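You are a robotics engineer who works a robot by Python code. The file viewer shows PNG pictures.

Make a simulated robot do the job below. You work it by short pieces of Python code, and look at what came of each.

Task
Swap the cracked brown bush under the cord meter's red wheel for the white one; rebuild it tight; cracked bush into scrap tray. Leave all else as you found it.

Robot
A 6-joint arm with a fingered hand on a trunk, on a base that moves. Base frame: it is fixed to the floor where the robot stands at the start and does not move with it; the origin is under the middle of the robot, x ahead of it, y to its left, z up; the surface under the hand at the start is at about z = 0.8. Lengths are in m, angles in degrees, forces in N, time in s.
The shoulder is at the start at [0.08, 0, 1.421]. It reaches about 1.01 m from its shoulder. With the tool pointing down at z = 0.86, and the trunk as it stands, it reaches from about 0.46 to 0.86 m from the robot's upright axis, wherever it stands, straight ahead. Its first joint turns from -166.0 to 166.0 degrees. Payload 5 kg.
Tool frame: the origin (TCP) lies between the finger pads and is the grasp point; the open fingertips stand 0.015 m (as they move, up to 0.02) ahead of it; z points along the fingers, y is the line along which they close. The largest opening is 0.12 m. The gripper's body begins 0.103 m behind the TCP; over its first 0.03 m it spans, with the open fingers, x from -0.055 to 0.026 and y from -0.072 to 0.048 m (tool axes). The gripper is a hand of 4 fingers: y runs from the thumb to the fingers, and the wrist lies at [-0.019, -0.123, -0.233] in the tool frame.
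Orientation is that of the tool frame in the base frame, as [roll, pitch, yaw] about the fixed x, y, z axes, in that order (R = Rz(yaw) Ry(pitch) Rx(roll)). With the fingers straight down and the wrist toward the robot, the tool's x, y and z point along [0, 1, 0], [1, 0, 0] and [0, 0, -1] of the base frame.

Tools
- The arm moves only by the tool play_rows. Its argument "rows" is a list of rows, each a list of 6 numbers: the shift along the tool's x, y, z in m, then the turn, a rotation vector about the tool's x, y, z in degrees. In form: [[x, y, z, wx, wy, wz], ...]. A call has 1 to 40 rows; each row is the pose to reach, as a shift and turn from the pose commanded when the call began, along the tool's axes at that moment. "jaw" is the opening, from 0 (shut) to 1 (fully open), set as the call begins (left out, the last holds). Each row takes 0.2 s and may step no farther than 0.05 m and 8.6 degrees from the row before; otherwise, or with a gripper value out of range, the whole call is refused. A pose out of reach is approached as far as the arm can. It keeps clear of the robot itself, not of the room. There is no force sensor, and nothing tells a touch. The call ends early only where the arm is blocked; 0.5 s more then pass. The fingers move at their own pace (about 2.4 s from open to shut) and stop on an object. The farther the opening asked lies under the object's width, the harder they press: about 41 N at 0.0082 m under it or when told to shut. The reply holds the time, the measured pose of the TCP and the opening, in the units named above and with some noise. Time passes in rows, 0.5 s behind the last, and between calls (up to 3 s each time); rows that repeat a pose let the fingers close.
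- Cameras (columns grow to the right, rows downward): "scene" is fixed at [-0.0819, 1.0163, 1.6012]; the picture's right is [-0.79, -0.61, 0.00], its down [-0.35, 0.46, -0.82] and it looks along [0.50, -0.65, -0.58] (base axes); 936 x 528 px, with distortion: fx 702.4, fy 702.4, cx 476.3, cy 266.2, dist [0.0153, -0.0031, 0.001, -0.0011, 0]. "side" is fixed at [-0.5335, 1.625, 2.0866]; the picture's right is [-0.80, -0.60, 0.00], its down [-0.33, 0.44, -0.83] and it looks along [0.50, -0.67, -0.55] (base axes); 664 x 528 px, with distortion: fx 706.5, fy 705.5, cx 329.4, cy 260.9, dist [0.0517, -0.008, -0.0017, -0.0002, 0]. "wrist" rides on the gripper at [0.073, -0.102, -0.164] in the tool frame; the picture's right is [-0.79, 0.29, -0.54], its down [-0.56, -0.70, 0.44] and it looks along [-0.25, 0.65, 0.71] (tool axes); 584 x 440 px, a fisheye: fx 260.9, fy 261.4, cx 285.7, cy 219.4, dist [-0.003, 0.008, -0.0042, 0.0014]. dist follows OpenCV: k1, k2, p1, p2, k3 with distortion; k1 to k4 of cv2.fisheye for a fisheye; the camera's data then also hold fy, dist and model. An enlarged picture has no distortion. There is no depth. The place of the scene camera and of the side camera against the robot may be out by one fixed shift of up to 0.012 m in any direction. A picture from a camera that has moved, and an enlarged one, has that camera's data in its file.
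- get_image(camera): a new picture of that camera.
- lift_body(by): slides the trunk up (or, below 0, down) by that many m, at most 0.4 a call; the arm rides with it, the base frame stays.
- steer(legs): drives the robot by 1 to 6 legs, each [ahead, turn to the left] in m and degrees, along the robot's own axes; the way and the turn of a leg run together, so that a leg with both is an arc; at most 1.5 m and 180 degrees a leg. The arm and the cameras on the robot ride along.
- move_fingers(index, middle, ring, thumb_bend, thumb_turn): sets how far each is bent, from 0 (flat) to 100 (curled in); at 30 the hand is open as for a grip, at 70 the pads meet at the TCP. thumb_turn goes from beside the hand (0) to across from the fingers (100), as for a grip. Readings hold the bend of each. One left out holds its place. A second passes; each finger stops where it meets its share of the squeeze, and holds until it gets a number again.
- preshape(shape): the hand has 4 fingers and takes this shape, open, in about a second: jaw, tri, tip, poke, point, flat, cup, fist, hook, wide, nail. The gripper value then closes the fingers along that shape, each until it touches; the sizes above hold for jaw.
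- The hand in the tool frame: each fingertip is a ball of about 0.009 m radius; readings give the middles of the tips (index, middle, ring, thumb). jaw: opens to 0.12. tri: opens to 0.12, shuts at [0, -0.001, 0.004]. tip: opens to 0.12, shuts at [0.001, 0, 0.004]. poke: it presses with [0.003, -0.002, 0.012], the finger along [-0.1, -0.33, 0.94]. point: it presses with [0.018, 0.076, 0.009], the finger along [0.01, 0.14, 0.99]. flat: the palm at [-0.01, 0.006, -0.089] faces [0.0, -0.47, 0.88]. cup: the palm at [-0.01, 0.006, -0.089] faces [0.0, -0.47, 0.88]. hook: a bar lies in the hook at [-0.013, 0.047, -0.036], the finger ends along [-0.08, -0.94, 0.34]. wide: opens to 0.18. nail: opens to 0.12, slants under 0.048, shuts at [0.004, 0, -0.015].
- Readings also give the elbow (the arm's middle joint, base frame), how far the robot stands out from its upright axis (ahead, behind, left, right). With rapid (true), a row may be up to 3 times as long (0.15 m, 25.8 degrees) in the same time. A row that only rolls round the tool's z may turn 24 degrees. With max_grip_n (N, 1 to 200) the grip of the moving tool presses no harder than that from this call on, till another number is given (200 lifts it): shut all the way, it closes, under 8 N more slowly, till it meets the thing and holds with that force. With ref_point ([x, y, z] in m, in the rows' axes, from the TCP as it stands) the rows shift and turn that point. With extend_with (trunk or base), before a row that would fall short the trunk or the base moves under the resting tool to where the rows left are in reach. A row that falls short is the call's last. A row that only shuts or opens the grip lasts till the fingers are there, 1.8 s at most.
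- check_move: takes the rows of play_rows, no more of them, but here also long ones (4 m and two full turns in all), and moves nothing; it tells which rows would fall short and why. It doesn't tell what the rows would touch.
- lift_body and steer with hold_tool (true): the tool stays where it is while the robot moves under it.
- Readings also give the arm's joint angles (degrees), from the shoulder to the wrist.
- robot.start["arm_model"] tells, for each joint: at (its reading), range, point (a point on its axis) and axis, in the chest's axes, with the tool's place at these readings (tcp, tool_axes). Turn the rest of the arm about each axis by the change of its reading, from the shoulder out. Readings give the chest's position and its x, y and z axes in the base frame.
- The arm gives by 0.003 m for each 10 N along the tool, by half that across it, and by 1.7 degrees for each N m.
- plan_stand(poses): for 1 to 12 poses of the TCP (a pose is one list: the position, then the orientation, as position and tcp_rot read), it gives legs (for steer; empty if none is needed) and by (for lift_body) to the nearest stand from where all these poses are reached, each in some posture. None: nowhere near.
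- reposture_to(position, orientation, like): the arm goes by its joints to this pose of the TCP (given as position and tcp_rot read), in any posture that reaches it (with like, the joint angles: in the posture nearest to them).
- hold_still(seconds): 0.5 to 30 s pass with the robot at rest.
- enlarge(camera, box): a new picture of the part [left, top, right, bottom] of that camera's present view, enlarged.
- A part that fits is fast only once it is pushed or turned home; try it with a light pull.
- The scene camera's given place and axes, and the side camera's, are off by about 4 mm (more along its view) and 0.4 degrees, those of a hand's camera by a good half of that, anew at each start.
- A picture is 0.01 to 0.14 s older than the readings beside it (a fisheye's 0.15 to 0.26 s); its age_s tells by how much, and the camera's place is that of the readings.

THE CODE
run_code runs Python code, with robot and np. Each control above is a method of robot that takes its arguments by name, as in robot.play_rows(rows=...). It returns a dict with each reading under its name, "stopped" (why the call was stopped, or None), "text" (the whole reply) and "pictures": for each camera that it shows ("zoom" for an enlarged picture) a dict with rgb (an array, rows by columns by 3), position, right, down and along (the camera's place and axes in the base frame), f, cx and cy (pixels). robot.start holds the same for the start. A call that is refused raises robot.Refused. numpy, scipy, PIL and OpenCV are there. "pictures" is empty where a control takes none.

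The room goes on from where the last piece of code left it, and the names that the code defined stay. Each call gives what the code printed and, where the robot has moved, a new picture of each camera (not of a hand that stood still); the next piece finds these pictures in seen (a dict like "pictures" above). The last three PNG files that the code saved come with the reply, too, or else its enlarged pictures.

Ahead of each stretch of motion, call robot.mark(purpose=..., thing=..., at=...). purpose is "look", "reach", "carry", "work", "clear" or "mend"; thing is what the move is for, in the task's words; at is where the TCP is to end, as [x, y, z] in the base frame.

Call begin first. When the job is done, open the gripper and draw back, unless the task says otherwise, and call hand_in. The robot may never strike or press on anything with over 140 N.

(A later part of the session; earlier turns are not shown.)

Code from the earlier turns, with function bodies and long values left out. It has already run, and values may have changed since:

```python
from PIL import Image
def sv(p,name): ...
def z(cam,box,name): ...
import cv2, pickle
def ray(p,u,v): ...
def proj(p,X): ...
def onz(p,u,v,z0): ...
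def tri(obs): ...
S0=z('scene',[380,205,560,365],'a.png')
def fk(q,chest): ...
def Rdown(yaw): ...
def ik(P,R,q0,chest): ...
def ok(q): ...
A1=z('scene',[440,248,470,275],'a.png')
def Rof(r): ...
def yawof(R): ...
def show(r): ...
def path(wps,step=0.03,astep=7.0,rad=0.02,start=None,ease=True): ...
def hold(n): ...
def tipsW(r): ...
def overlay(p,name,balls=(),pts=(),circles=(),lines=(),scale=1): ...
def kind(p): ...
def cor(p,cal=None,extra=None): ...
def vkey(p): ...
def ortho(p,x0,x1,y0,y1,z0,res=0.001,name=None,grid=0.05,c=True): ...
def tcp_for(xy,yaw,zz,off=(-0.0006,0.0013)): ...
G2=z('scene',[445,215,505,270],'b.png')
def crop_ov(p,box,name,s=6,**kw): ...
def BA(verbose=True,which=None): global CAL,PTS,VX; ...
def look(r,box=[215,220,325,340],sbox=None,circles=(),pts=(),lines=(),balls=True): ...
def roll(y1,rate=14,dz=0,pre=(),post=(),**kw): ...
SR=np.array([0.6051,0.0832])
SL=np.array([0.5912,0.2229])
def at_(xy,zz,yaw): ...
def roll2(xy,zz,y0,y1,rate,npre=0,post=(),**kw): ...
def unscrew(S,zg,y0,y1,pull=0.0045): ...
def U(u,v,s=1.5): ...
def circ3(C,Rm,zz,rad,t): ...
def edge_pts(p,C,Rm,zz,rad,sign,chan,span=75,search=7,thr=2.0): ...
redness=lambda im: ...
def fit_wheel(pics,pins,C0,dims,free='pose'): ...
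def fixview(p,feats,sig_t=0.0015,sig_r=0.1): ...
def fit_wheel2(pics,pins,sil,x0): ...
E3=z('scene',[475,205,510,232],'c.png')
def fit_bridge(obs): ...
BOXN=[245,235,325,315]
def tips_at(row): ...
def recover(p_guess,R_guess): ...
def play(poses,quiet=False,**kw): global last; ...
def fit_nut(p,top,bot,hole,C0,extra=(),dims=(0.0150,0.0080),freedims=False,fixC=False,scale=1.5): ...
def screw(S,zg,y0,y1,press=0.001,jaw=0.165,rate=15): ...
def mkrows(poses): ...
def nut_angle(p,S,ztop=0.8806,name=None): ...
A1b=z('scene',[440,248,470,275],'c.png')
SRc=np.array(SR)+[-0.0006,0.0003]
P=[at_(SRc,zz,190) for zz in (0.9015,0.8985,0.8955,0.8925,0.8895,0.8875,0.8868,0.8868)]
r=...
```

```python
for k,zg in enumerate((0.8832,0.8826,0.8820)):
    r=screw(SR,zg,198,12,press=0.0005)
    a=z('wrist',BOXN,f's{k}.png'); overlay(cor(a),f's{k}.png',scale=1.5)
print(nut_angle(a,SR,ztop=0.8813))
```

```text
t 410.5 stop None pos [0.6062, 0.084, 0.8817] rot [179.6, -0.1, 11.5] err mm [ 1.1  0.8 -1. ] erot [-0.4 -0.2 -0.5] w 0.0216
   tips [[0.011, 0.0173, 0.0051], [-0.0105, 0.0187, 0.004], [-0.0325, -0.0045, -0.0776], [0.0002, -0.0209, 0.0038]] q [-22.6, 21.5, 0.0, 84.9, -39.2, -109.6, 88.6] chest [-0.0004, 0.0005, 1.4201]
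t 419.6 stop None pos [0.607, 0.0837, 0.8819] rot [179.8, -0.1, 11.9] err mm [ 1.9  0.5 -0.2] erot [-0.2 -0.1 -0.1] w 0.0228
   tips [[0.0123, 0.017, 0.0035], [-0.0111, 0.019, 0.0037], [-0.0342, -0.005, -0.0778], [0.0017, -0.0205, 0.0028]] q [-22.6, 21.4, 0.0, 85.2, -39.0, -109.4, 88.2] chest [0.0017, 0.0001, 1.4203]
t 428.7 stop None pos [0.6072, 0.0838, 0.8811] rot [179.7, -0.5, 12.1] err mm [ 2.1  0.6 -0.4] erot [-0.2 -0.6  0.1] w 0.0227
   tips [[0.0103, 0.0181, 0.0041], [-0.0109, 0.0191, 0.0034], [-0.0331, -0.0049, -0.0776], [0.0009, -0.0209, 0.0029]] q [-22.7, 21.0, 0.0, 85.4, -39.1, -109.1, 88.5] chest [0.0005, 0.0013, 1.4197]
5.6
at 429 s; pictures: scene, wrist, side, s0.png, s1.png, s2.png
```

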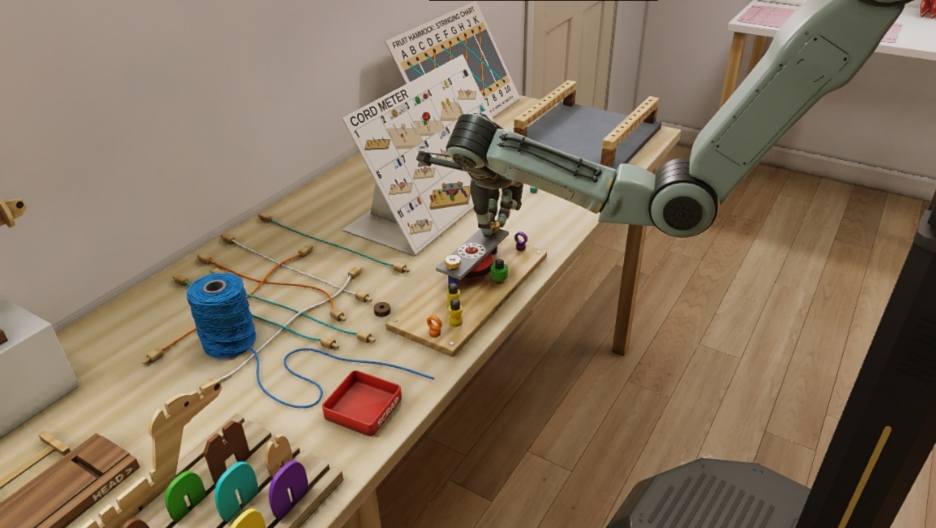

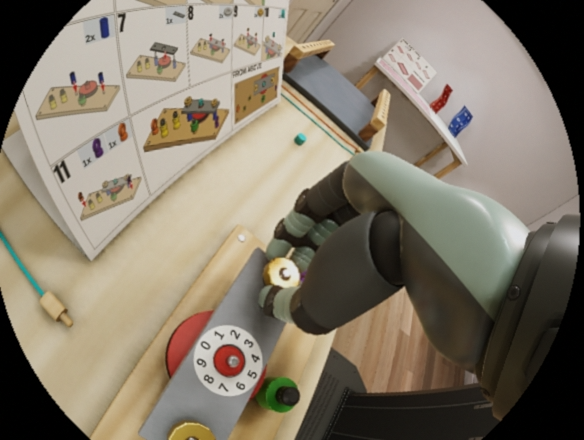

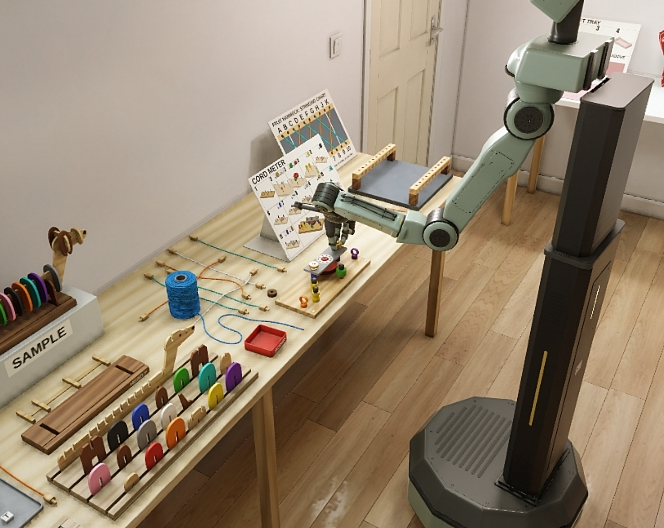

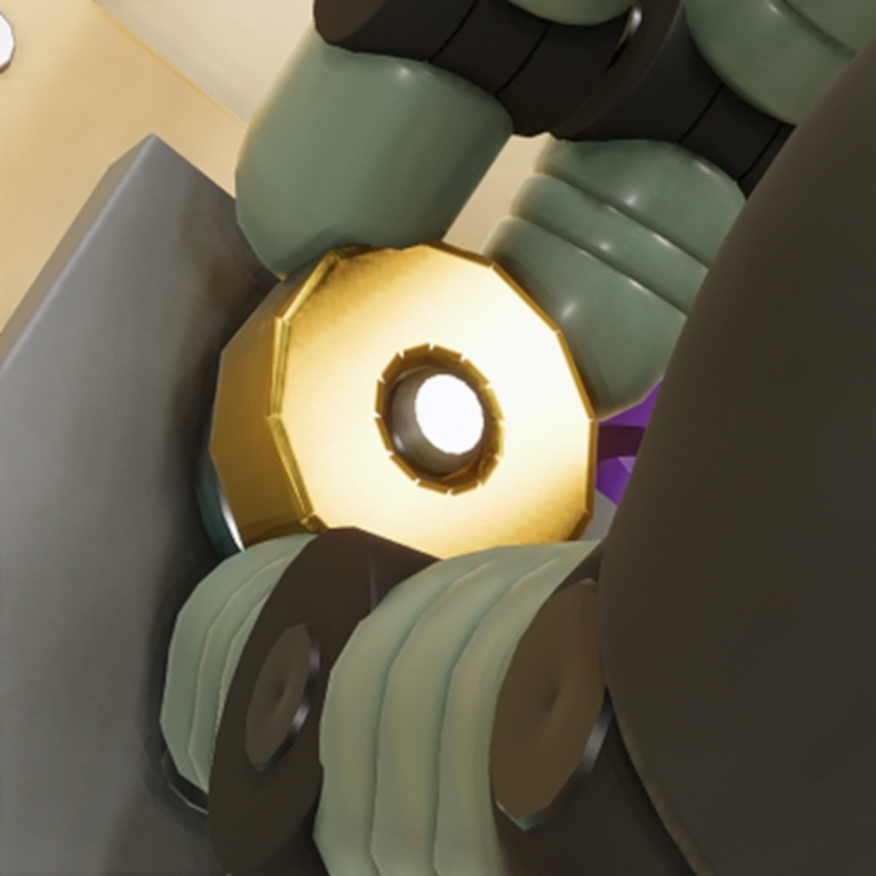

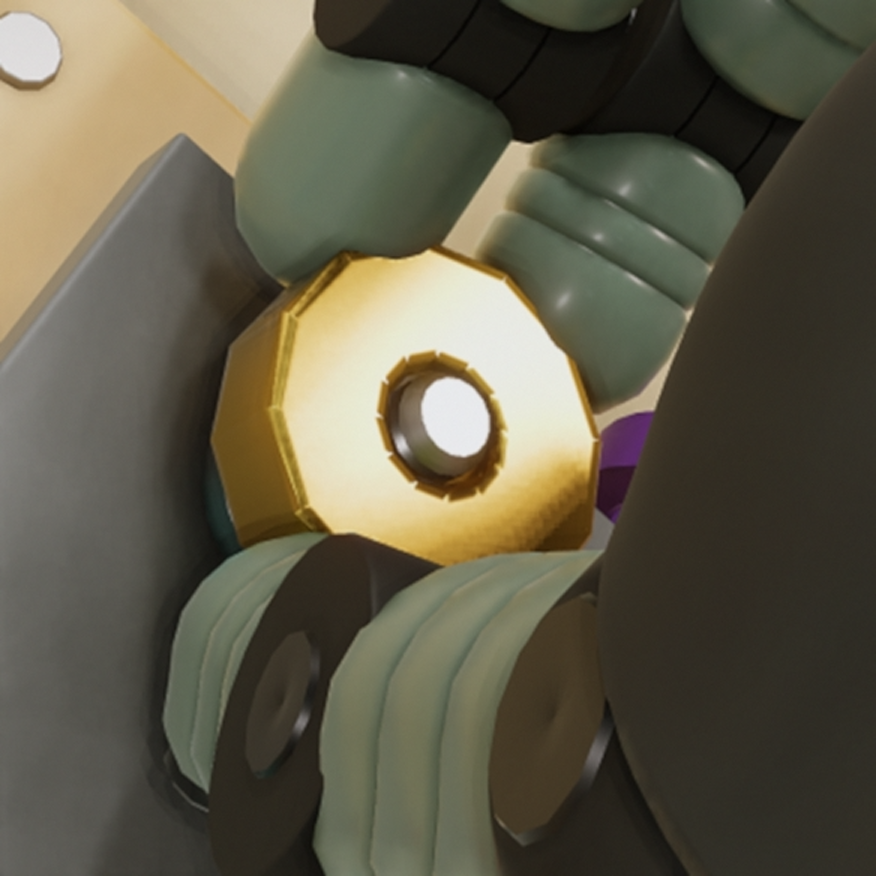

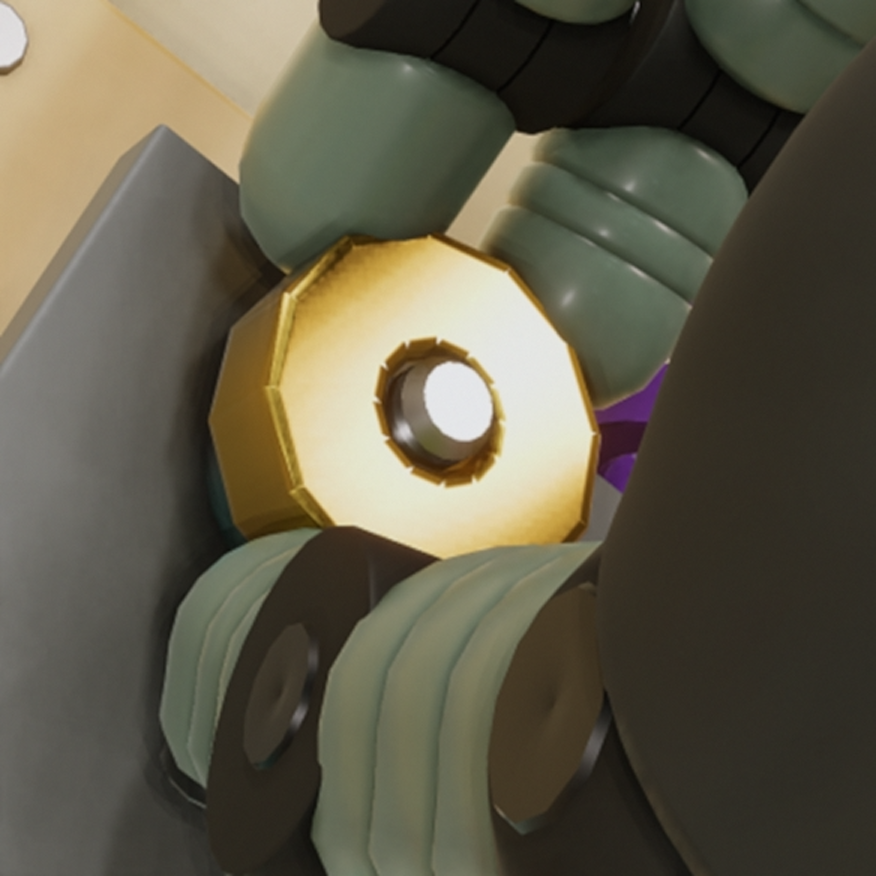

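```python
ang0=5.6
r=screw(SR,0.8814,198,56,press=0.0004,rate=13)
a=z('wrist',BOXN,'a.png'); ang1=nut_angle(a,SR,ztop=0.8808,name='a.png')
print(ang1,'expected if following',(ang0-142)%30)
s=z('scene',[476,210,508,242],'b.png')
```

```text
t 437.4 stop None pos [0.6055, 0.0836, 0.8799] rot [179.8, -0.1, 55.6] err mm [ 0.4  0.4 -1.1] erot [-0.  -0.2 -0.4] w 0.023
   tips [[0.0123, 0.0186, 0.0034], [-0.0101, 0.0195, 0.0035], [-0.033, -0.0058, -0.0776], [0.0012, -0.0197, 0.0029]] q [-18.5, 9.2, 0.0, 102.3, -28.8, -87.2, 48.0] chest [0.0003, 0.0013, 1.4197]
19.0 expected if following 13.599999999999994
at 437 s; pictures: scene, wrist, side, a.png, b.png
```

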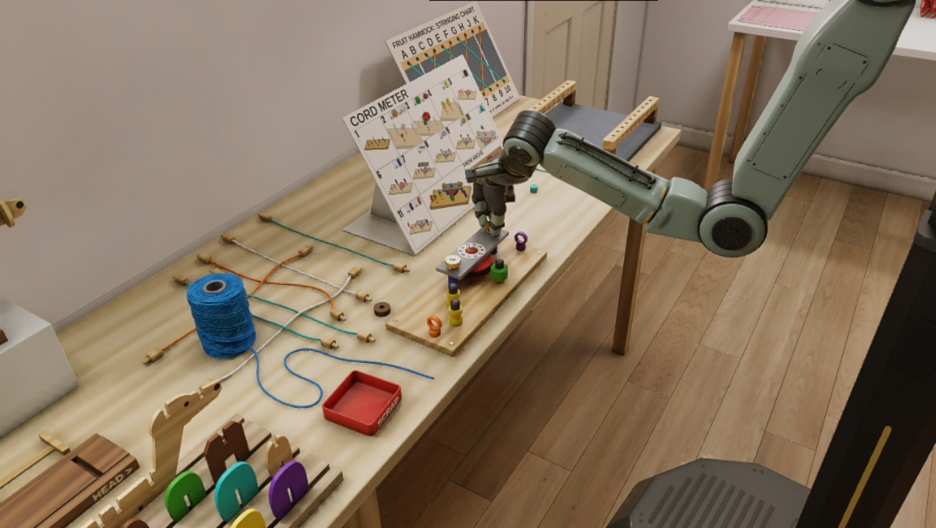

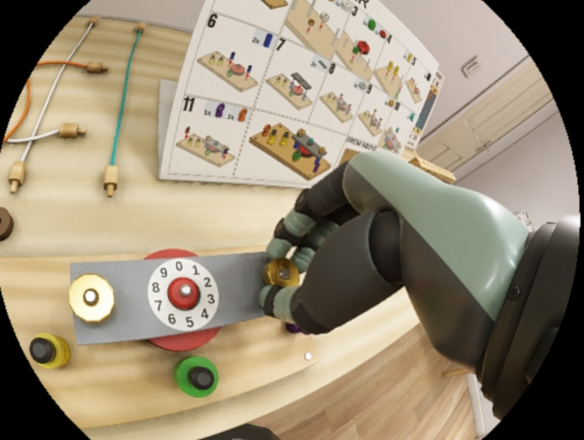

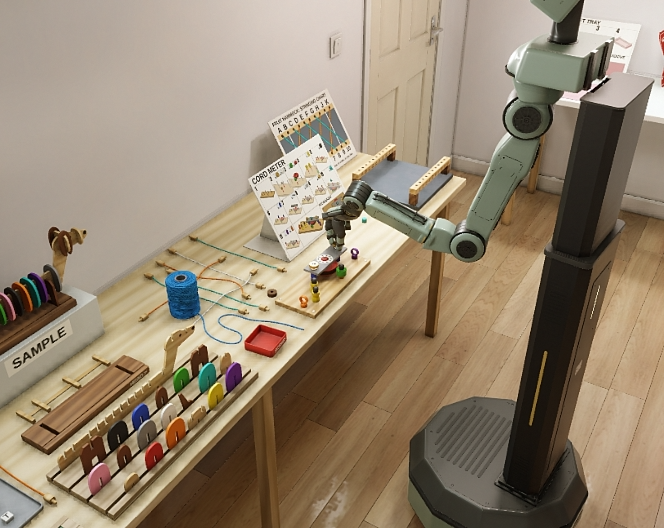

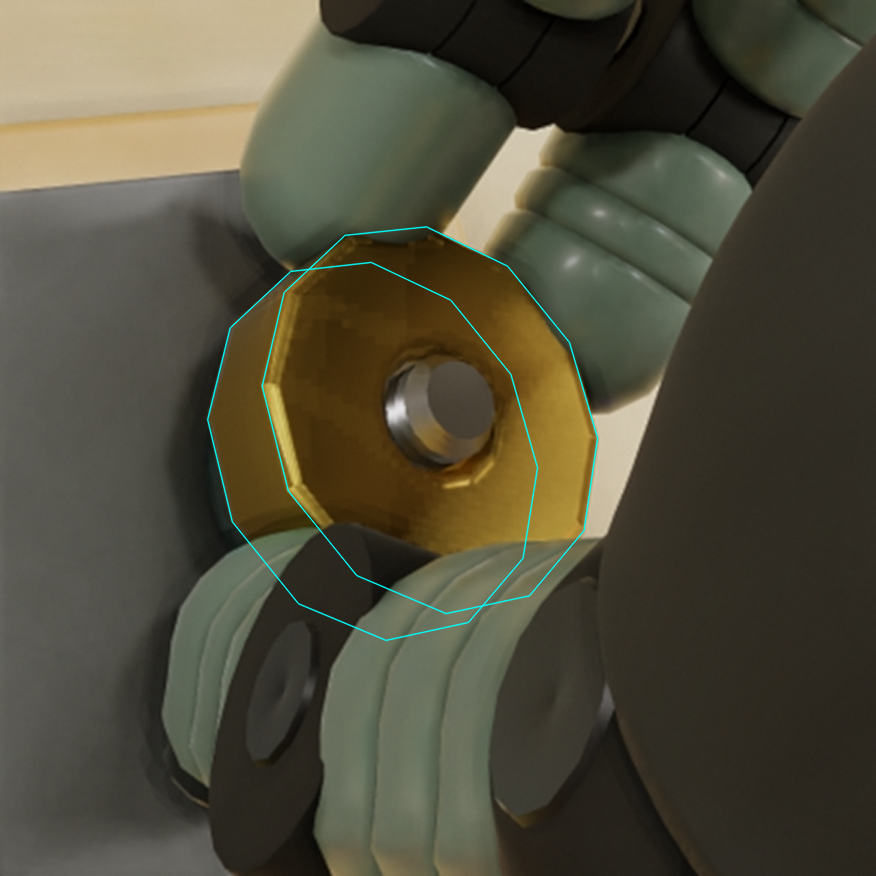

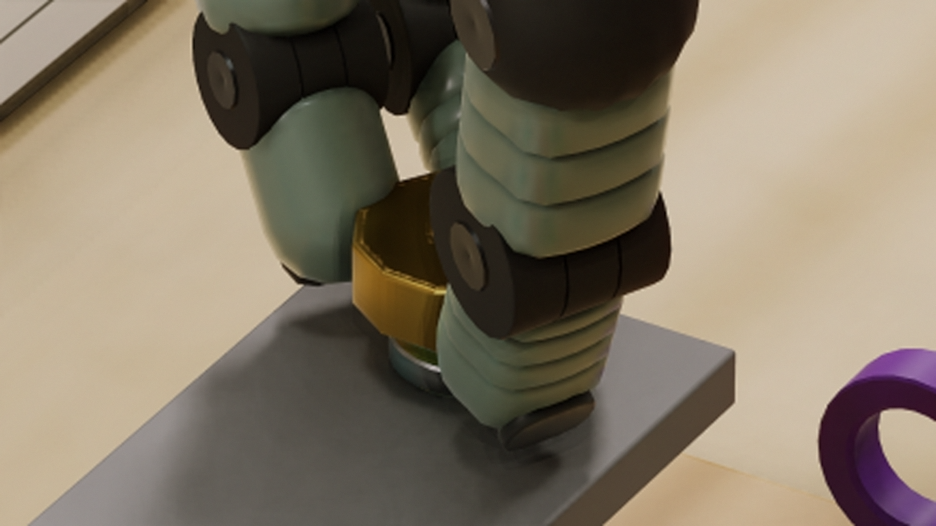

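```python
r=roll2(SR,0.8810,56,12,9,post=[at_(SR,0.8810,12)])
a=z('wrist',BOXN,'a.png'); ang2=nut_angle(a,SR,ztop=0.8806,name='a.png')
print(ang2,'expected if following',(ang1-44)%30)
s=z('scene',[476,210,508,242],'b.png')
```

```text
t 439.5 stop None pos [0.6066, 0.0843, 0.8811] rot [179.5, 0.0, 12.0] err mm [1.5 1.1 0.1] erot [-0.5 -0.1  0. ] w 0.0238
   tips [[0.0103, 0.0177, 0.0038], [-0.0109, 0.0191, 0.0039], [-0.033, -0.0058, -0.0776], [0.0012, -0.0197, 0.0029]] q [-22.7, 21.4, 0.0, 84.7, -39.1, -109.2, 88.5] chest [0.0, 0.0012, 1.4197]
2.8 expected if following 5.0
at 440 s; pictures: scene, wrist, side, a.png, b.png
```

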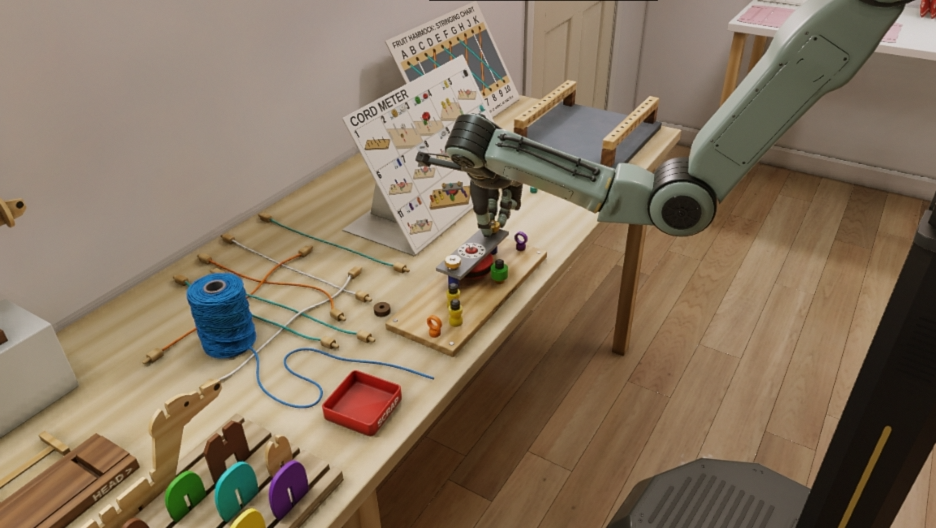

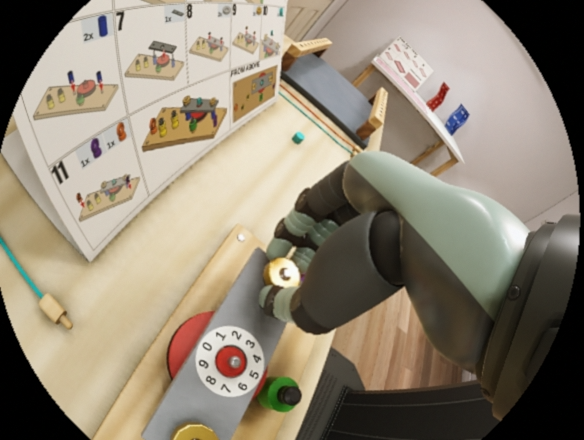

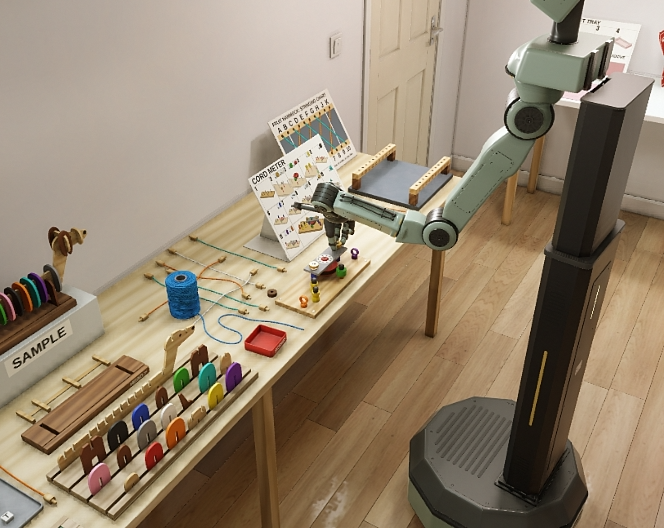

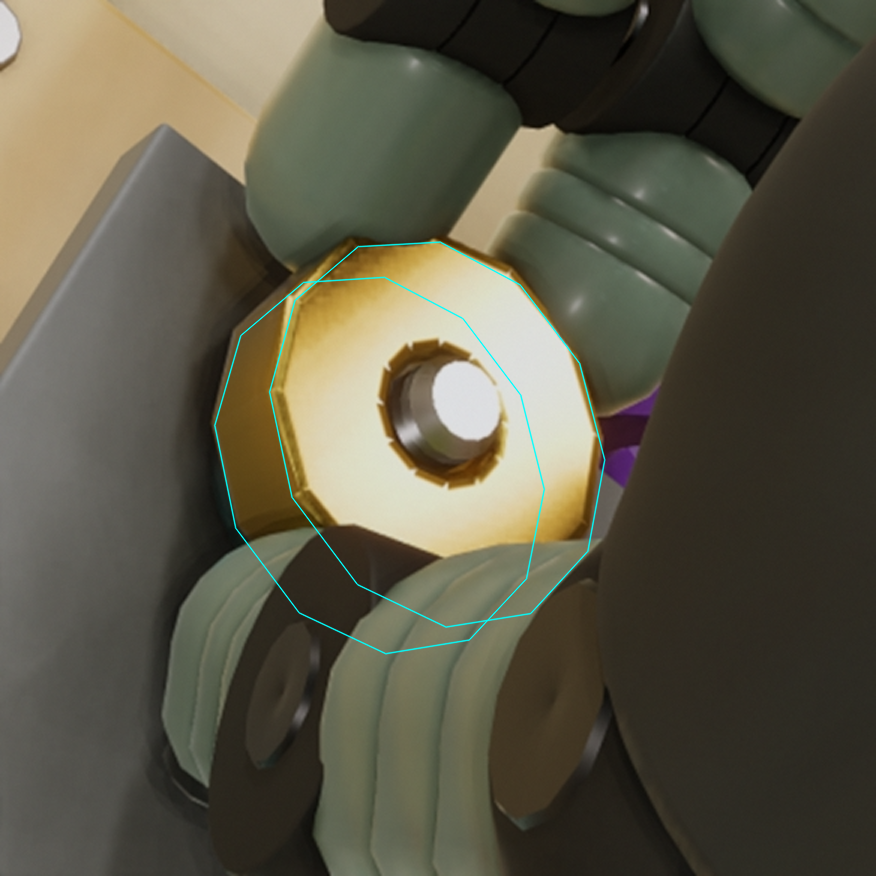

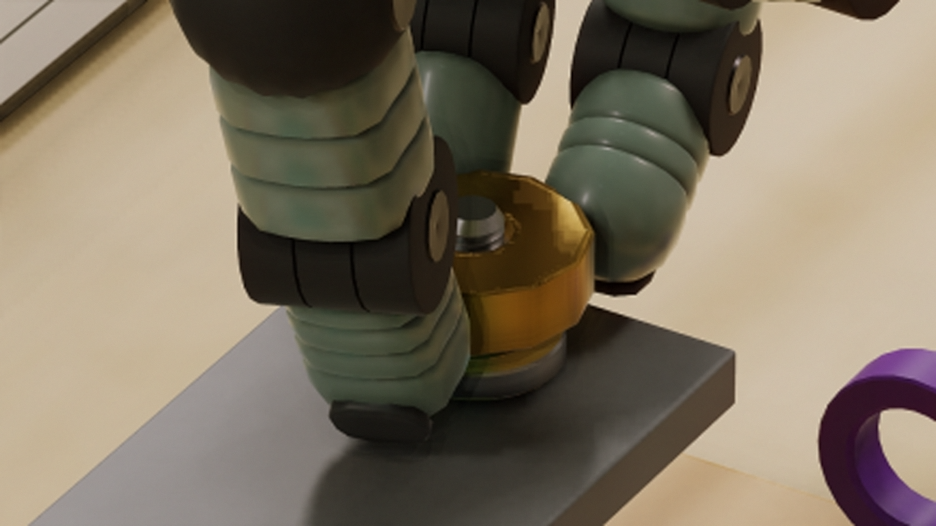

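```python
r=screw(SR,0.8810,162,122,press=0.0,rate=9)
a=z('wrist',BOXN,'a.png'); ang3=nut_angle(a,SR,ztop=0.8806,name='a.png')
print(ang3,'expected if following',(5.0-40)%30)
s=z('scene',[476,210,508,242],'b.png')
```

```text
t 446.5 stop None pos [0.6048, 0.0831, 0.8809] rot [-179.8, 0.0, 122.0] err mm [-0.3 -0.1 -0.1] erot [-0.1  0.2  0. ] w 0.0225
   tips [[0.0107, 0.0168, 0.0036], [-0.0113, 0.0194, 0.0039], [-0.0326, -0.0048, -0.0777], [-0.0001, -0.0204, 0.0028]] q [-0.3, 8.9, 0.0, 102.8, 18.7, -79.7, -29.7] chest [-0.0004, 0.0008, 1.4197]
19.7 expected if following 25.0
at 446 s; pictures: scene, wrist, side, a.png, b.png
```

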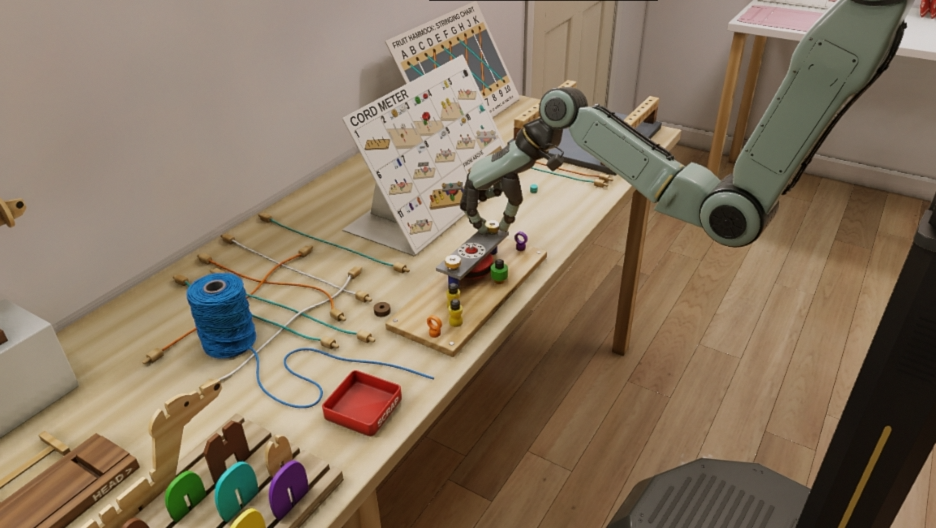

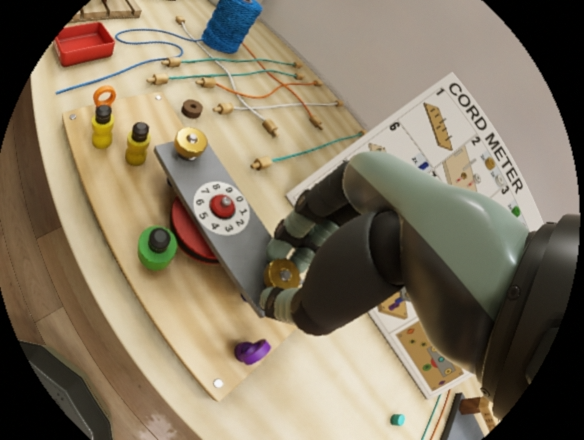

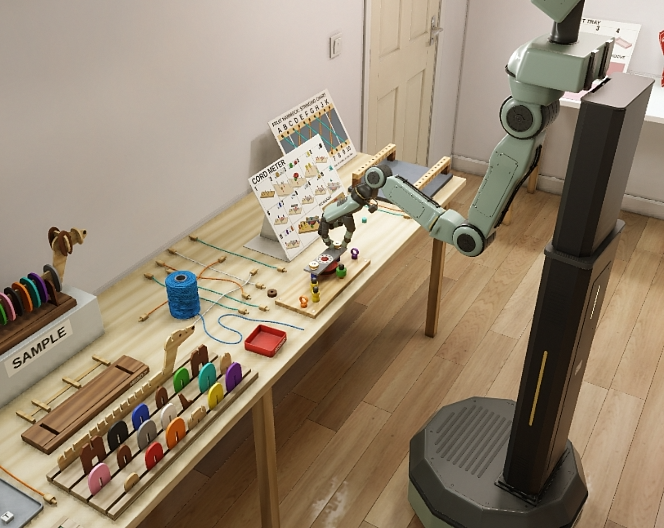

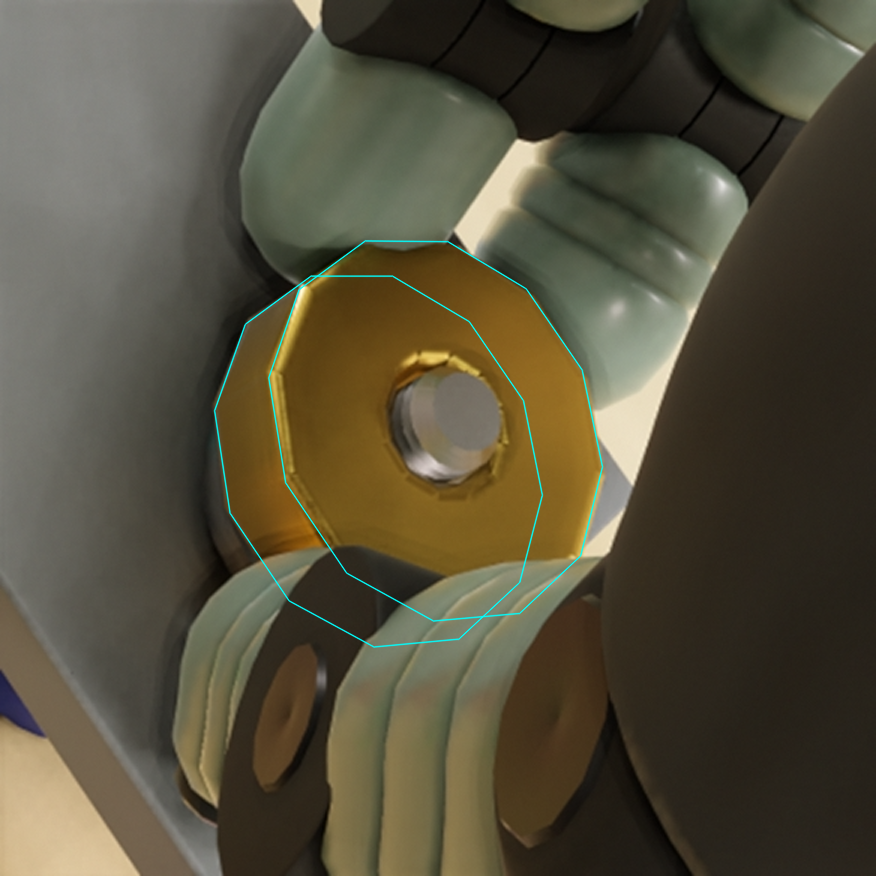

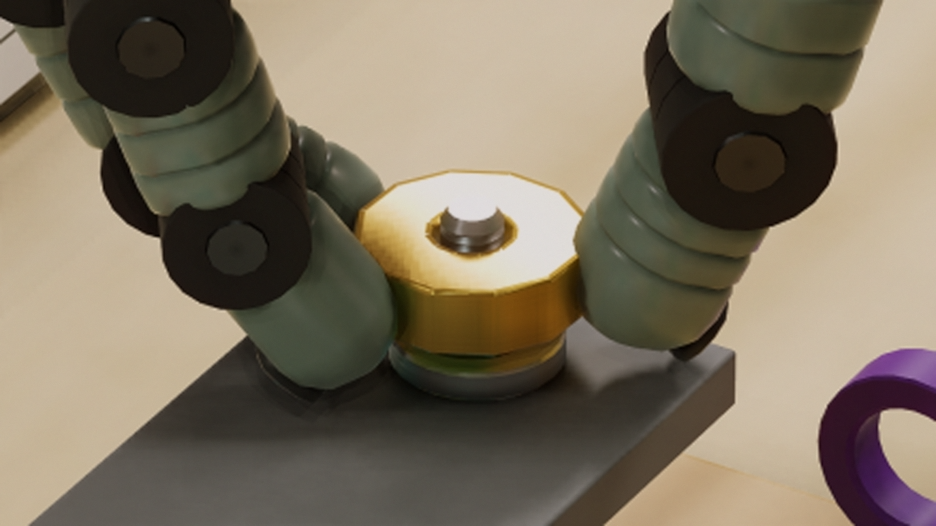

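```python
r=roll2(SR,0.8810,122,96,6,npre=[at_(SR,0.8810,122)]*2,post=[at_(SR,0.8810,96)],jaw=0.10)
a=z('wrist',BOXN,'a.png'); ang4=nut_angle(a,SR,ztop=0.8806,name='a.png')
print(ang4,'expected if following',(ang3-26)%30)
s=z('scene',[476,210,508,242],'b.png')
```

```text
t 448.6 stop None pos [0.6044, 0.083, 0.8808] rot [-179.9, -0.3, 96.3] err mm [-0.7 -0.2 -0.2] erot [0.3 0.1 0.3] w 0.0178
   tips [[0.012, 0.0163, 0.0044], [-0.0131, 0.0186, 0.0041], [-0.0326, -0.0048, -0.0777], [-0.0011, -0.0196, 0.0029]] q [-7.0, 5.8, 0.0, 106.7, -0.2, -75.6, 0.6] chest [-0.0005, 0.0012, 1.4197]
28.2 expected if following 23.7
at 449 s; pictures: scene, wrist, side, a.png, b.png
```

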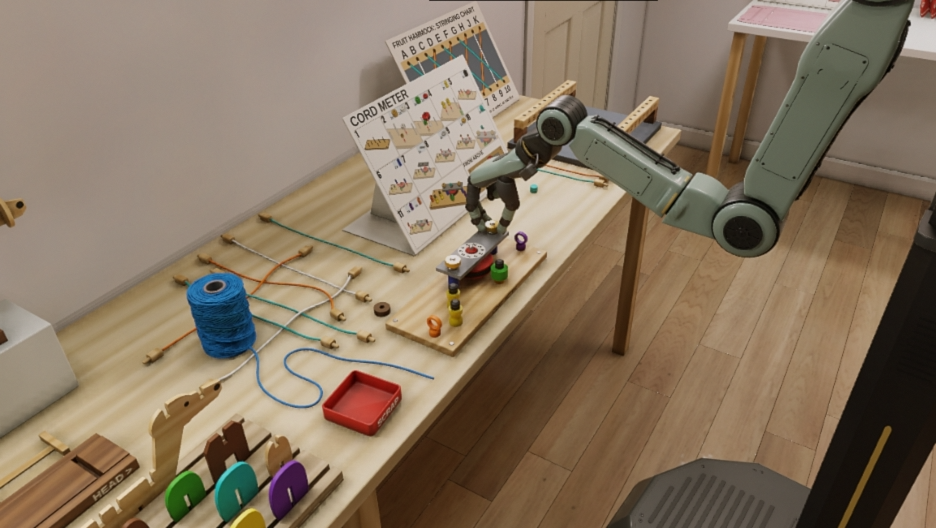

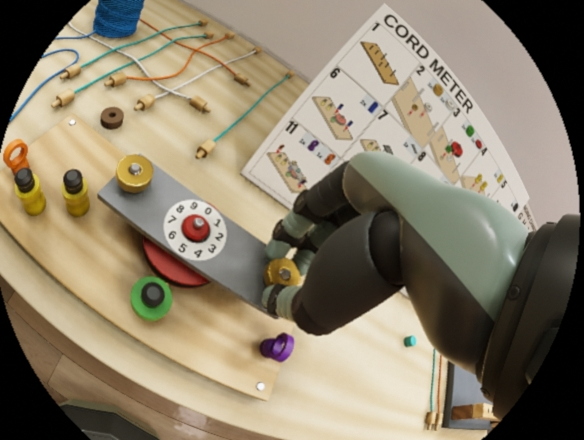

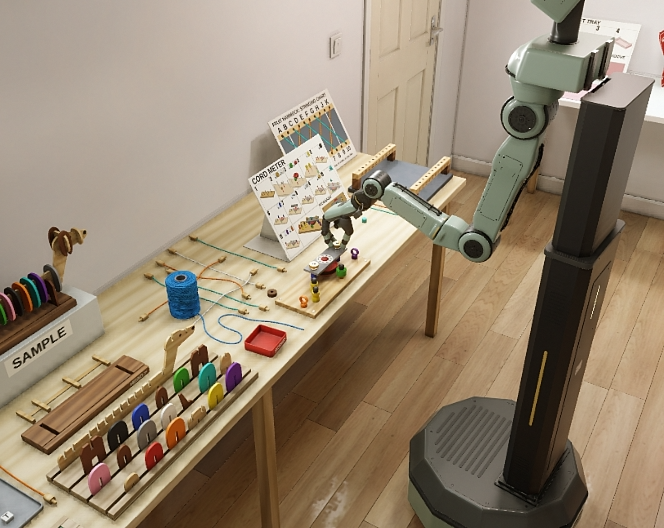

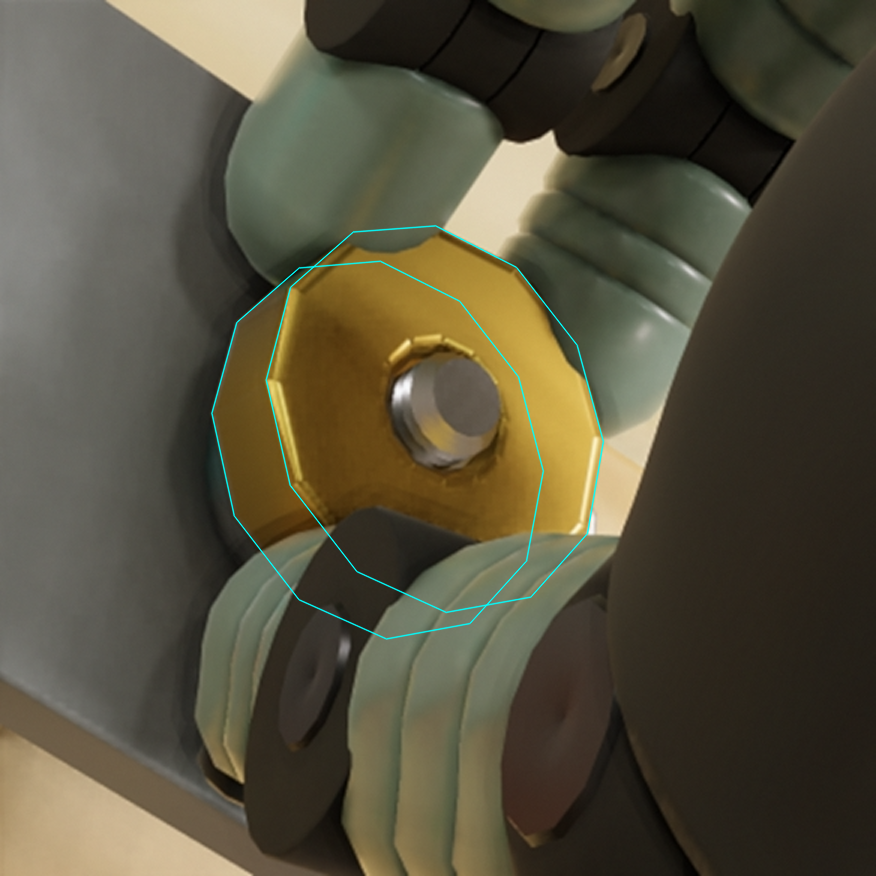

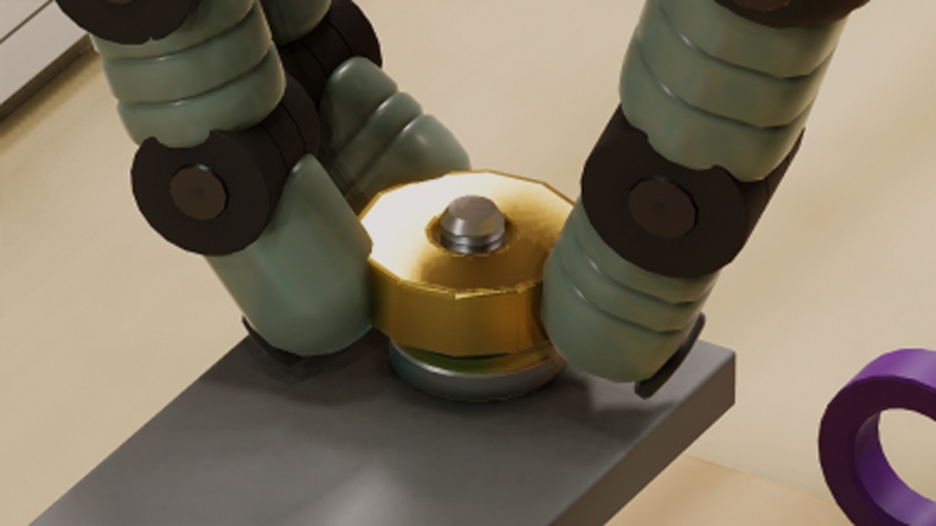

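```python
r=roll2(SR,0.8810,96,76,6,post=[at_(SR,0.8810,76)])
a=z('wrist',BOXN,'a.png'); ang5=nut_angle(a,SR,ztop=0.8806,name='a.png')
print(ang5,'expected if following',(ang4-20)%30)
s=z('scene',[476,210,508,242],'b.png')
```

```text
t 450.0 stop None pos [0.6048, 0.086, 0.881] rot [179.8, -0.4, 76.4] err mm [-0.3  2.8  0. ] erot [ 0.3 -0.3  0.4] w 0.0177
   tips [[0.012, 0.0163, 0.0044], [-0.0117, 0.0179, 0.0041], [-0.0326, -0.0048, -0.0777], [-0.003, -0.019, 0.0028]] q [-13.1, 6.1, 0.0, 106.2, -15.8, -78.7, 25.2] chest [-0.0001, 0.0013, 1.4197]
12.6 expected if following 8.2
at 450 s; pictures: scene, wrist, side, a.png, b.png
```

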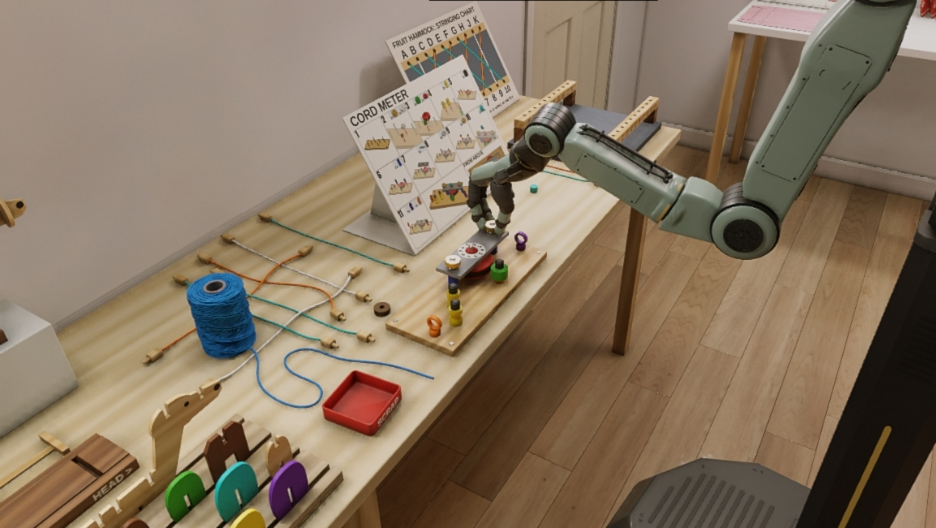

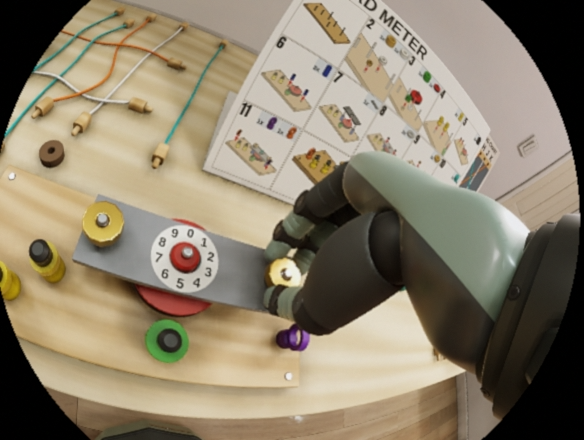

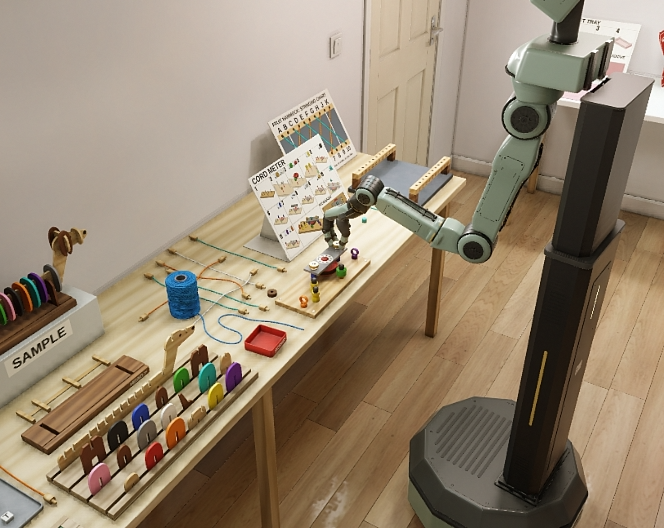

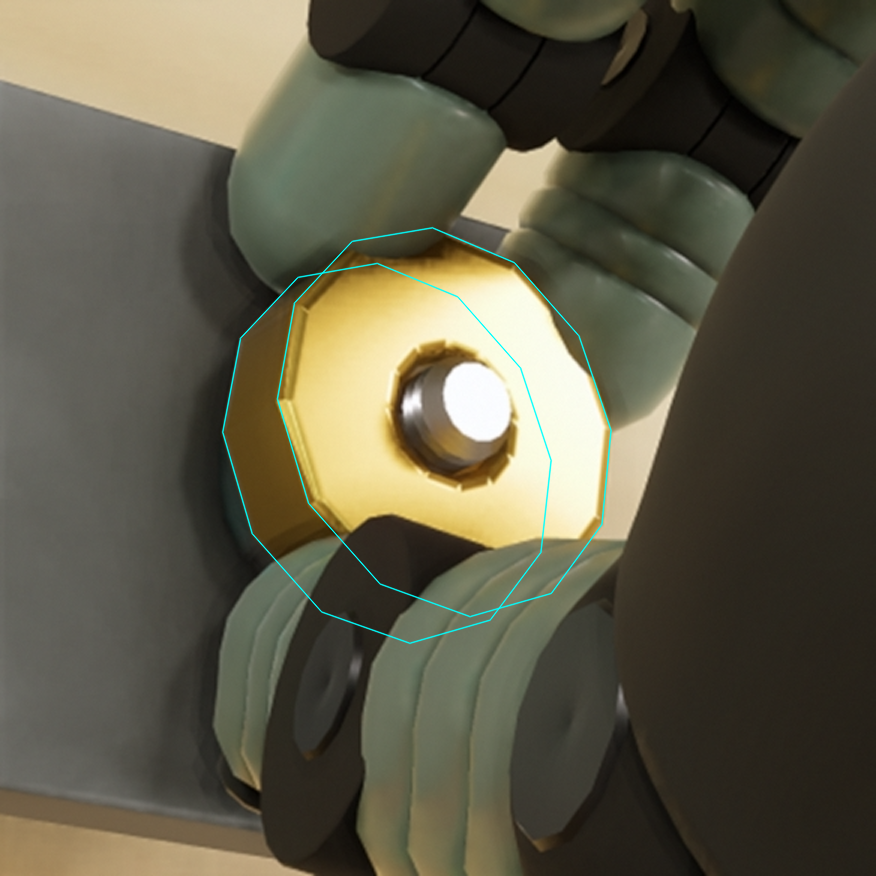

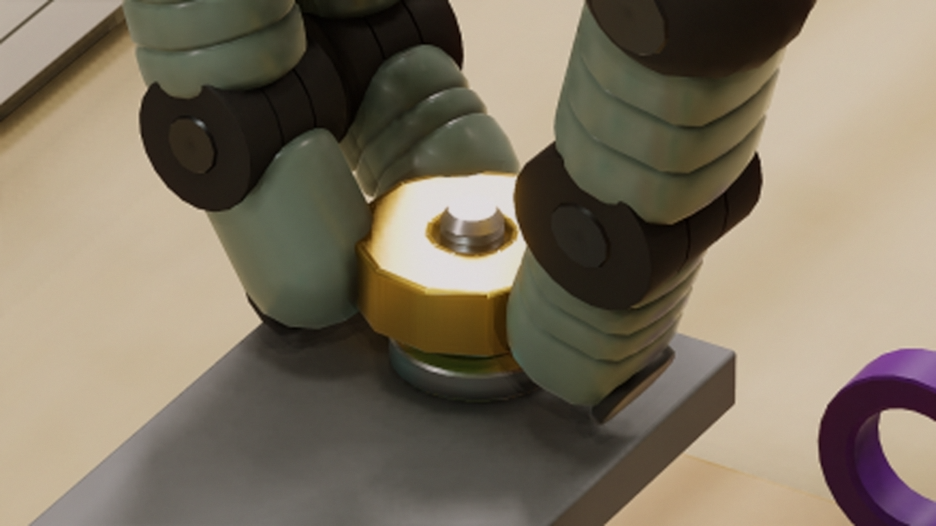

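```python
cands=[]
for k,v in list(globals().items()):
    if isinstance(v,dict) and 'rgb' in v and 'position' in v:
        cands.append((k,v['rgb'].shape,np.round(v['position'],2).tolist(),round(float(v['f'])),np.round(v['along'],3).tolist()))
for c in cands:
    if abs(c[2][0]+0.08)<0.02 or abs(c[2][0]+0.53)<0.02:
        p=globals()[c[0]]; u=proj(cor(p),np.array([[SR[0],SR[1],0.8806],[SL[0],SL[1],0.8806]]))
        print(c[0],c[1],c[3],np.round(u).tolist())
```

```text
ps (526, 936, 3) 4194 [[542.0, 74.0], [305.0, 285.0]]
pd (524, 664, 3) 3891 [[399.0, 74.0], [270.0, 188.0]]
S0 (526, 936, 3) 2309 [[541.0, 64.0], [411.0, 180.0]]
sc (528, 936, 3) 702 [[492.0, 224.0], [453.0, 260.0]]
A1 (526, 936, 3) 11110 [[1059.0, -324.0], [432.0, 234.0]]
A2 (526, 936, 3) 11110 [[774.0, -94.0], [147.0, 463.0]]
A3 (526, 936, 3) 11110 [[1944.0, -640.0], [1317.0, -82.0]]
H3 (526, 936, 3) 3691 [[559.0, 260.0], [351.0, 445.0]]
H6 (524, 664, 3) 4350 [[376.0, 267.0], [232.0, 395.0]]
G2 (526, 936, 3) 6709 [[634.0, 90.0], [255.0, 427.0]]
G3 (524, 664, 3) 6155 [[438.0, 161.0], [234.0, 342.0]]
s (526, 936, 3) 11110 [[474.0, 238.0], [-153.0, 795.0]]
K4 (526, 936, 3) 11110 [[774.0, -94.0], [147.0, 463.0]]
B1 (526, 936, 3) 4925 [[600.0, 31.0], [322.0, 278.0]]
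BS0 (526, 936, 3) 4919 [[600.0, 66.0], [322.0, 313.0]]
BS1 (526, 936, 3) 4615 [[592.0, 160.0], [331.0, 392.0]]
BS2 (526, 936, 3) 5680 [[305.0, 399.0], [-16.0, 684.0]]
W2 (526, 936, 3) 5863 [[613.0, -63.0], [282.0, 231.0]]
WS0 (526, 936, 3) 5863 [[613.0, -63.0], [282.0, 231.0]]
WS1 (526, 936, 3) 4104 [[569.0, 113.0], [338.0, 319.0]]
WS2 (526, 936, 3) 7383 [[-1.0, 267.0], [-418.0, 637.0]]
X1 (526, 936, 3) 10544 [[758.0, -308.0], [163.0, 221.0]]
X2 (526, 936, 3) 4615 [[1173.0, -168.0], [912.0, 63.0]]
X3 (526, 936, 3) 4111 [[1212.0, -763.0], [980.0, -557.0]]
US3 (526, 936, 3) 7383 [[1595.0, -626.0], [1179.0, -255.0]]
VS1 (526, 936, 3) 7383 [[693.0, 15.0], [276.0, 385.0]]
VD1 (524, 664, 3) 9221 [[490.0, 45.0], [185.0, 316.0]]
WS3 (526, 936, 3) 5680 [[629.0, 76.0], [308.0, 361.0]]
BS3 (526, 936, 3) 4615 [[592.0, 160.0], [331.0, 392.0]]
BD3 (524, 664, 3) 6155 [[420.0, 161.0], [216.0, 342.0]]
E3 (526, 936, 3) 11110 [[466.0, 356.0], [-161.0, 914.0]]
B4 (526, 936, 3) 4925 [[600.0, 31.0], [322.0, 278.0]]
N1 (526, 936, 3) 8389 [[137.0, 554.0], [-336.0, 975.0]]
NS1 (526, 936, 3) 7383 [[892.0, -38.0], [475.0, 332.0]]
A1b (526, 936, 3) 11110 [[1059.0, -324.0], [432.0, 234.0]]
sH (526, 936, 3) 7383 [[471.0, 320.0], [55.0, 690.0]]
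s2 (526, 936, 3) 11110 [[473.0, 301.0], [-154.0, 859.0]]
at 450 s; pictures: none, as the robot has not moved
```

```python
def warp_to(p,ref):
    Bp=np.array([p['right'],p['down'],p['along']]);Br=np.array([ref['right'],ref['down'],ref['along']])
    Kp=np.array([[p['f'],0,p['cx']],[0,p.get('fy',p['f']),p['cy']],[0,0,1]]);Kr=np.array([[ref['f'],0,ref['cx']],[0,ref.get('fy',ref['f']),ref['cy']],[0,0,1]])
    H=Kr@Br@Bp.T@np.linalg.inv(Kp)
    return cv2.warpPerspective(p['rgb'],H,ref['rgb'].shape[1::-1],flags=cv2.INTER_CUBIC)
sRnow=s
sLnow=robot.enlarge(camera='scene',box=[438,246,470,278])['pictures']['zoom']
def crop(im,c=(470,265),w=200,h=170): return im[c[1]-h:c[1]+h,c[0]-w:c[0]+w]
rowR=[crop(warp_to(p,sRnow)) for p in (G2,E3,S0,sRnow)]
rowL=[crop(warp_to(p,sLnow)) for p in (G2,A1,A1b,sLnow)]
Image.fromarray(np.vstack([np.hstack(rowR),np.hstack(rowL)])).save('a.png')
```

```text
at 450 s; pictures: a.png
```

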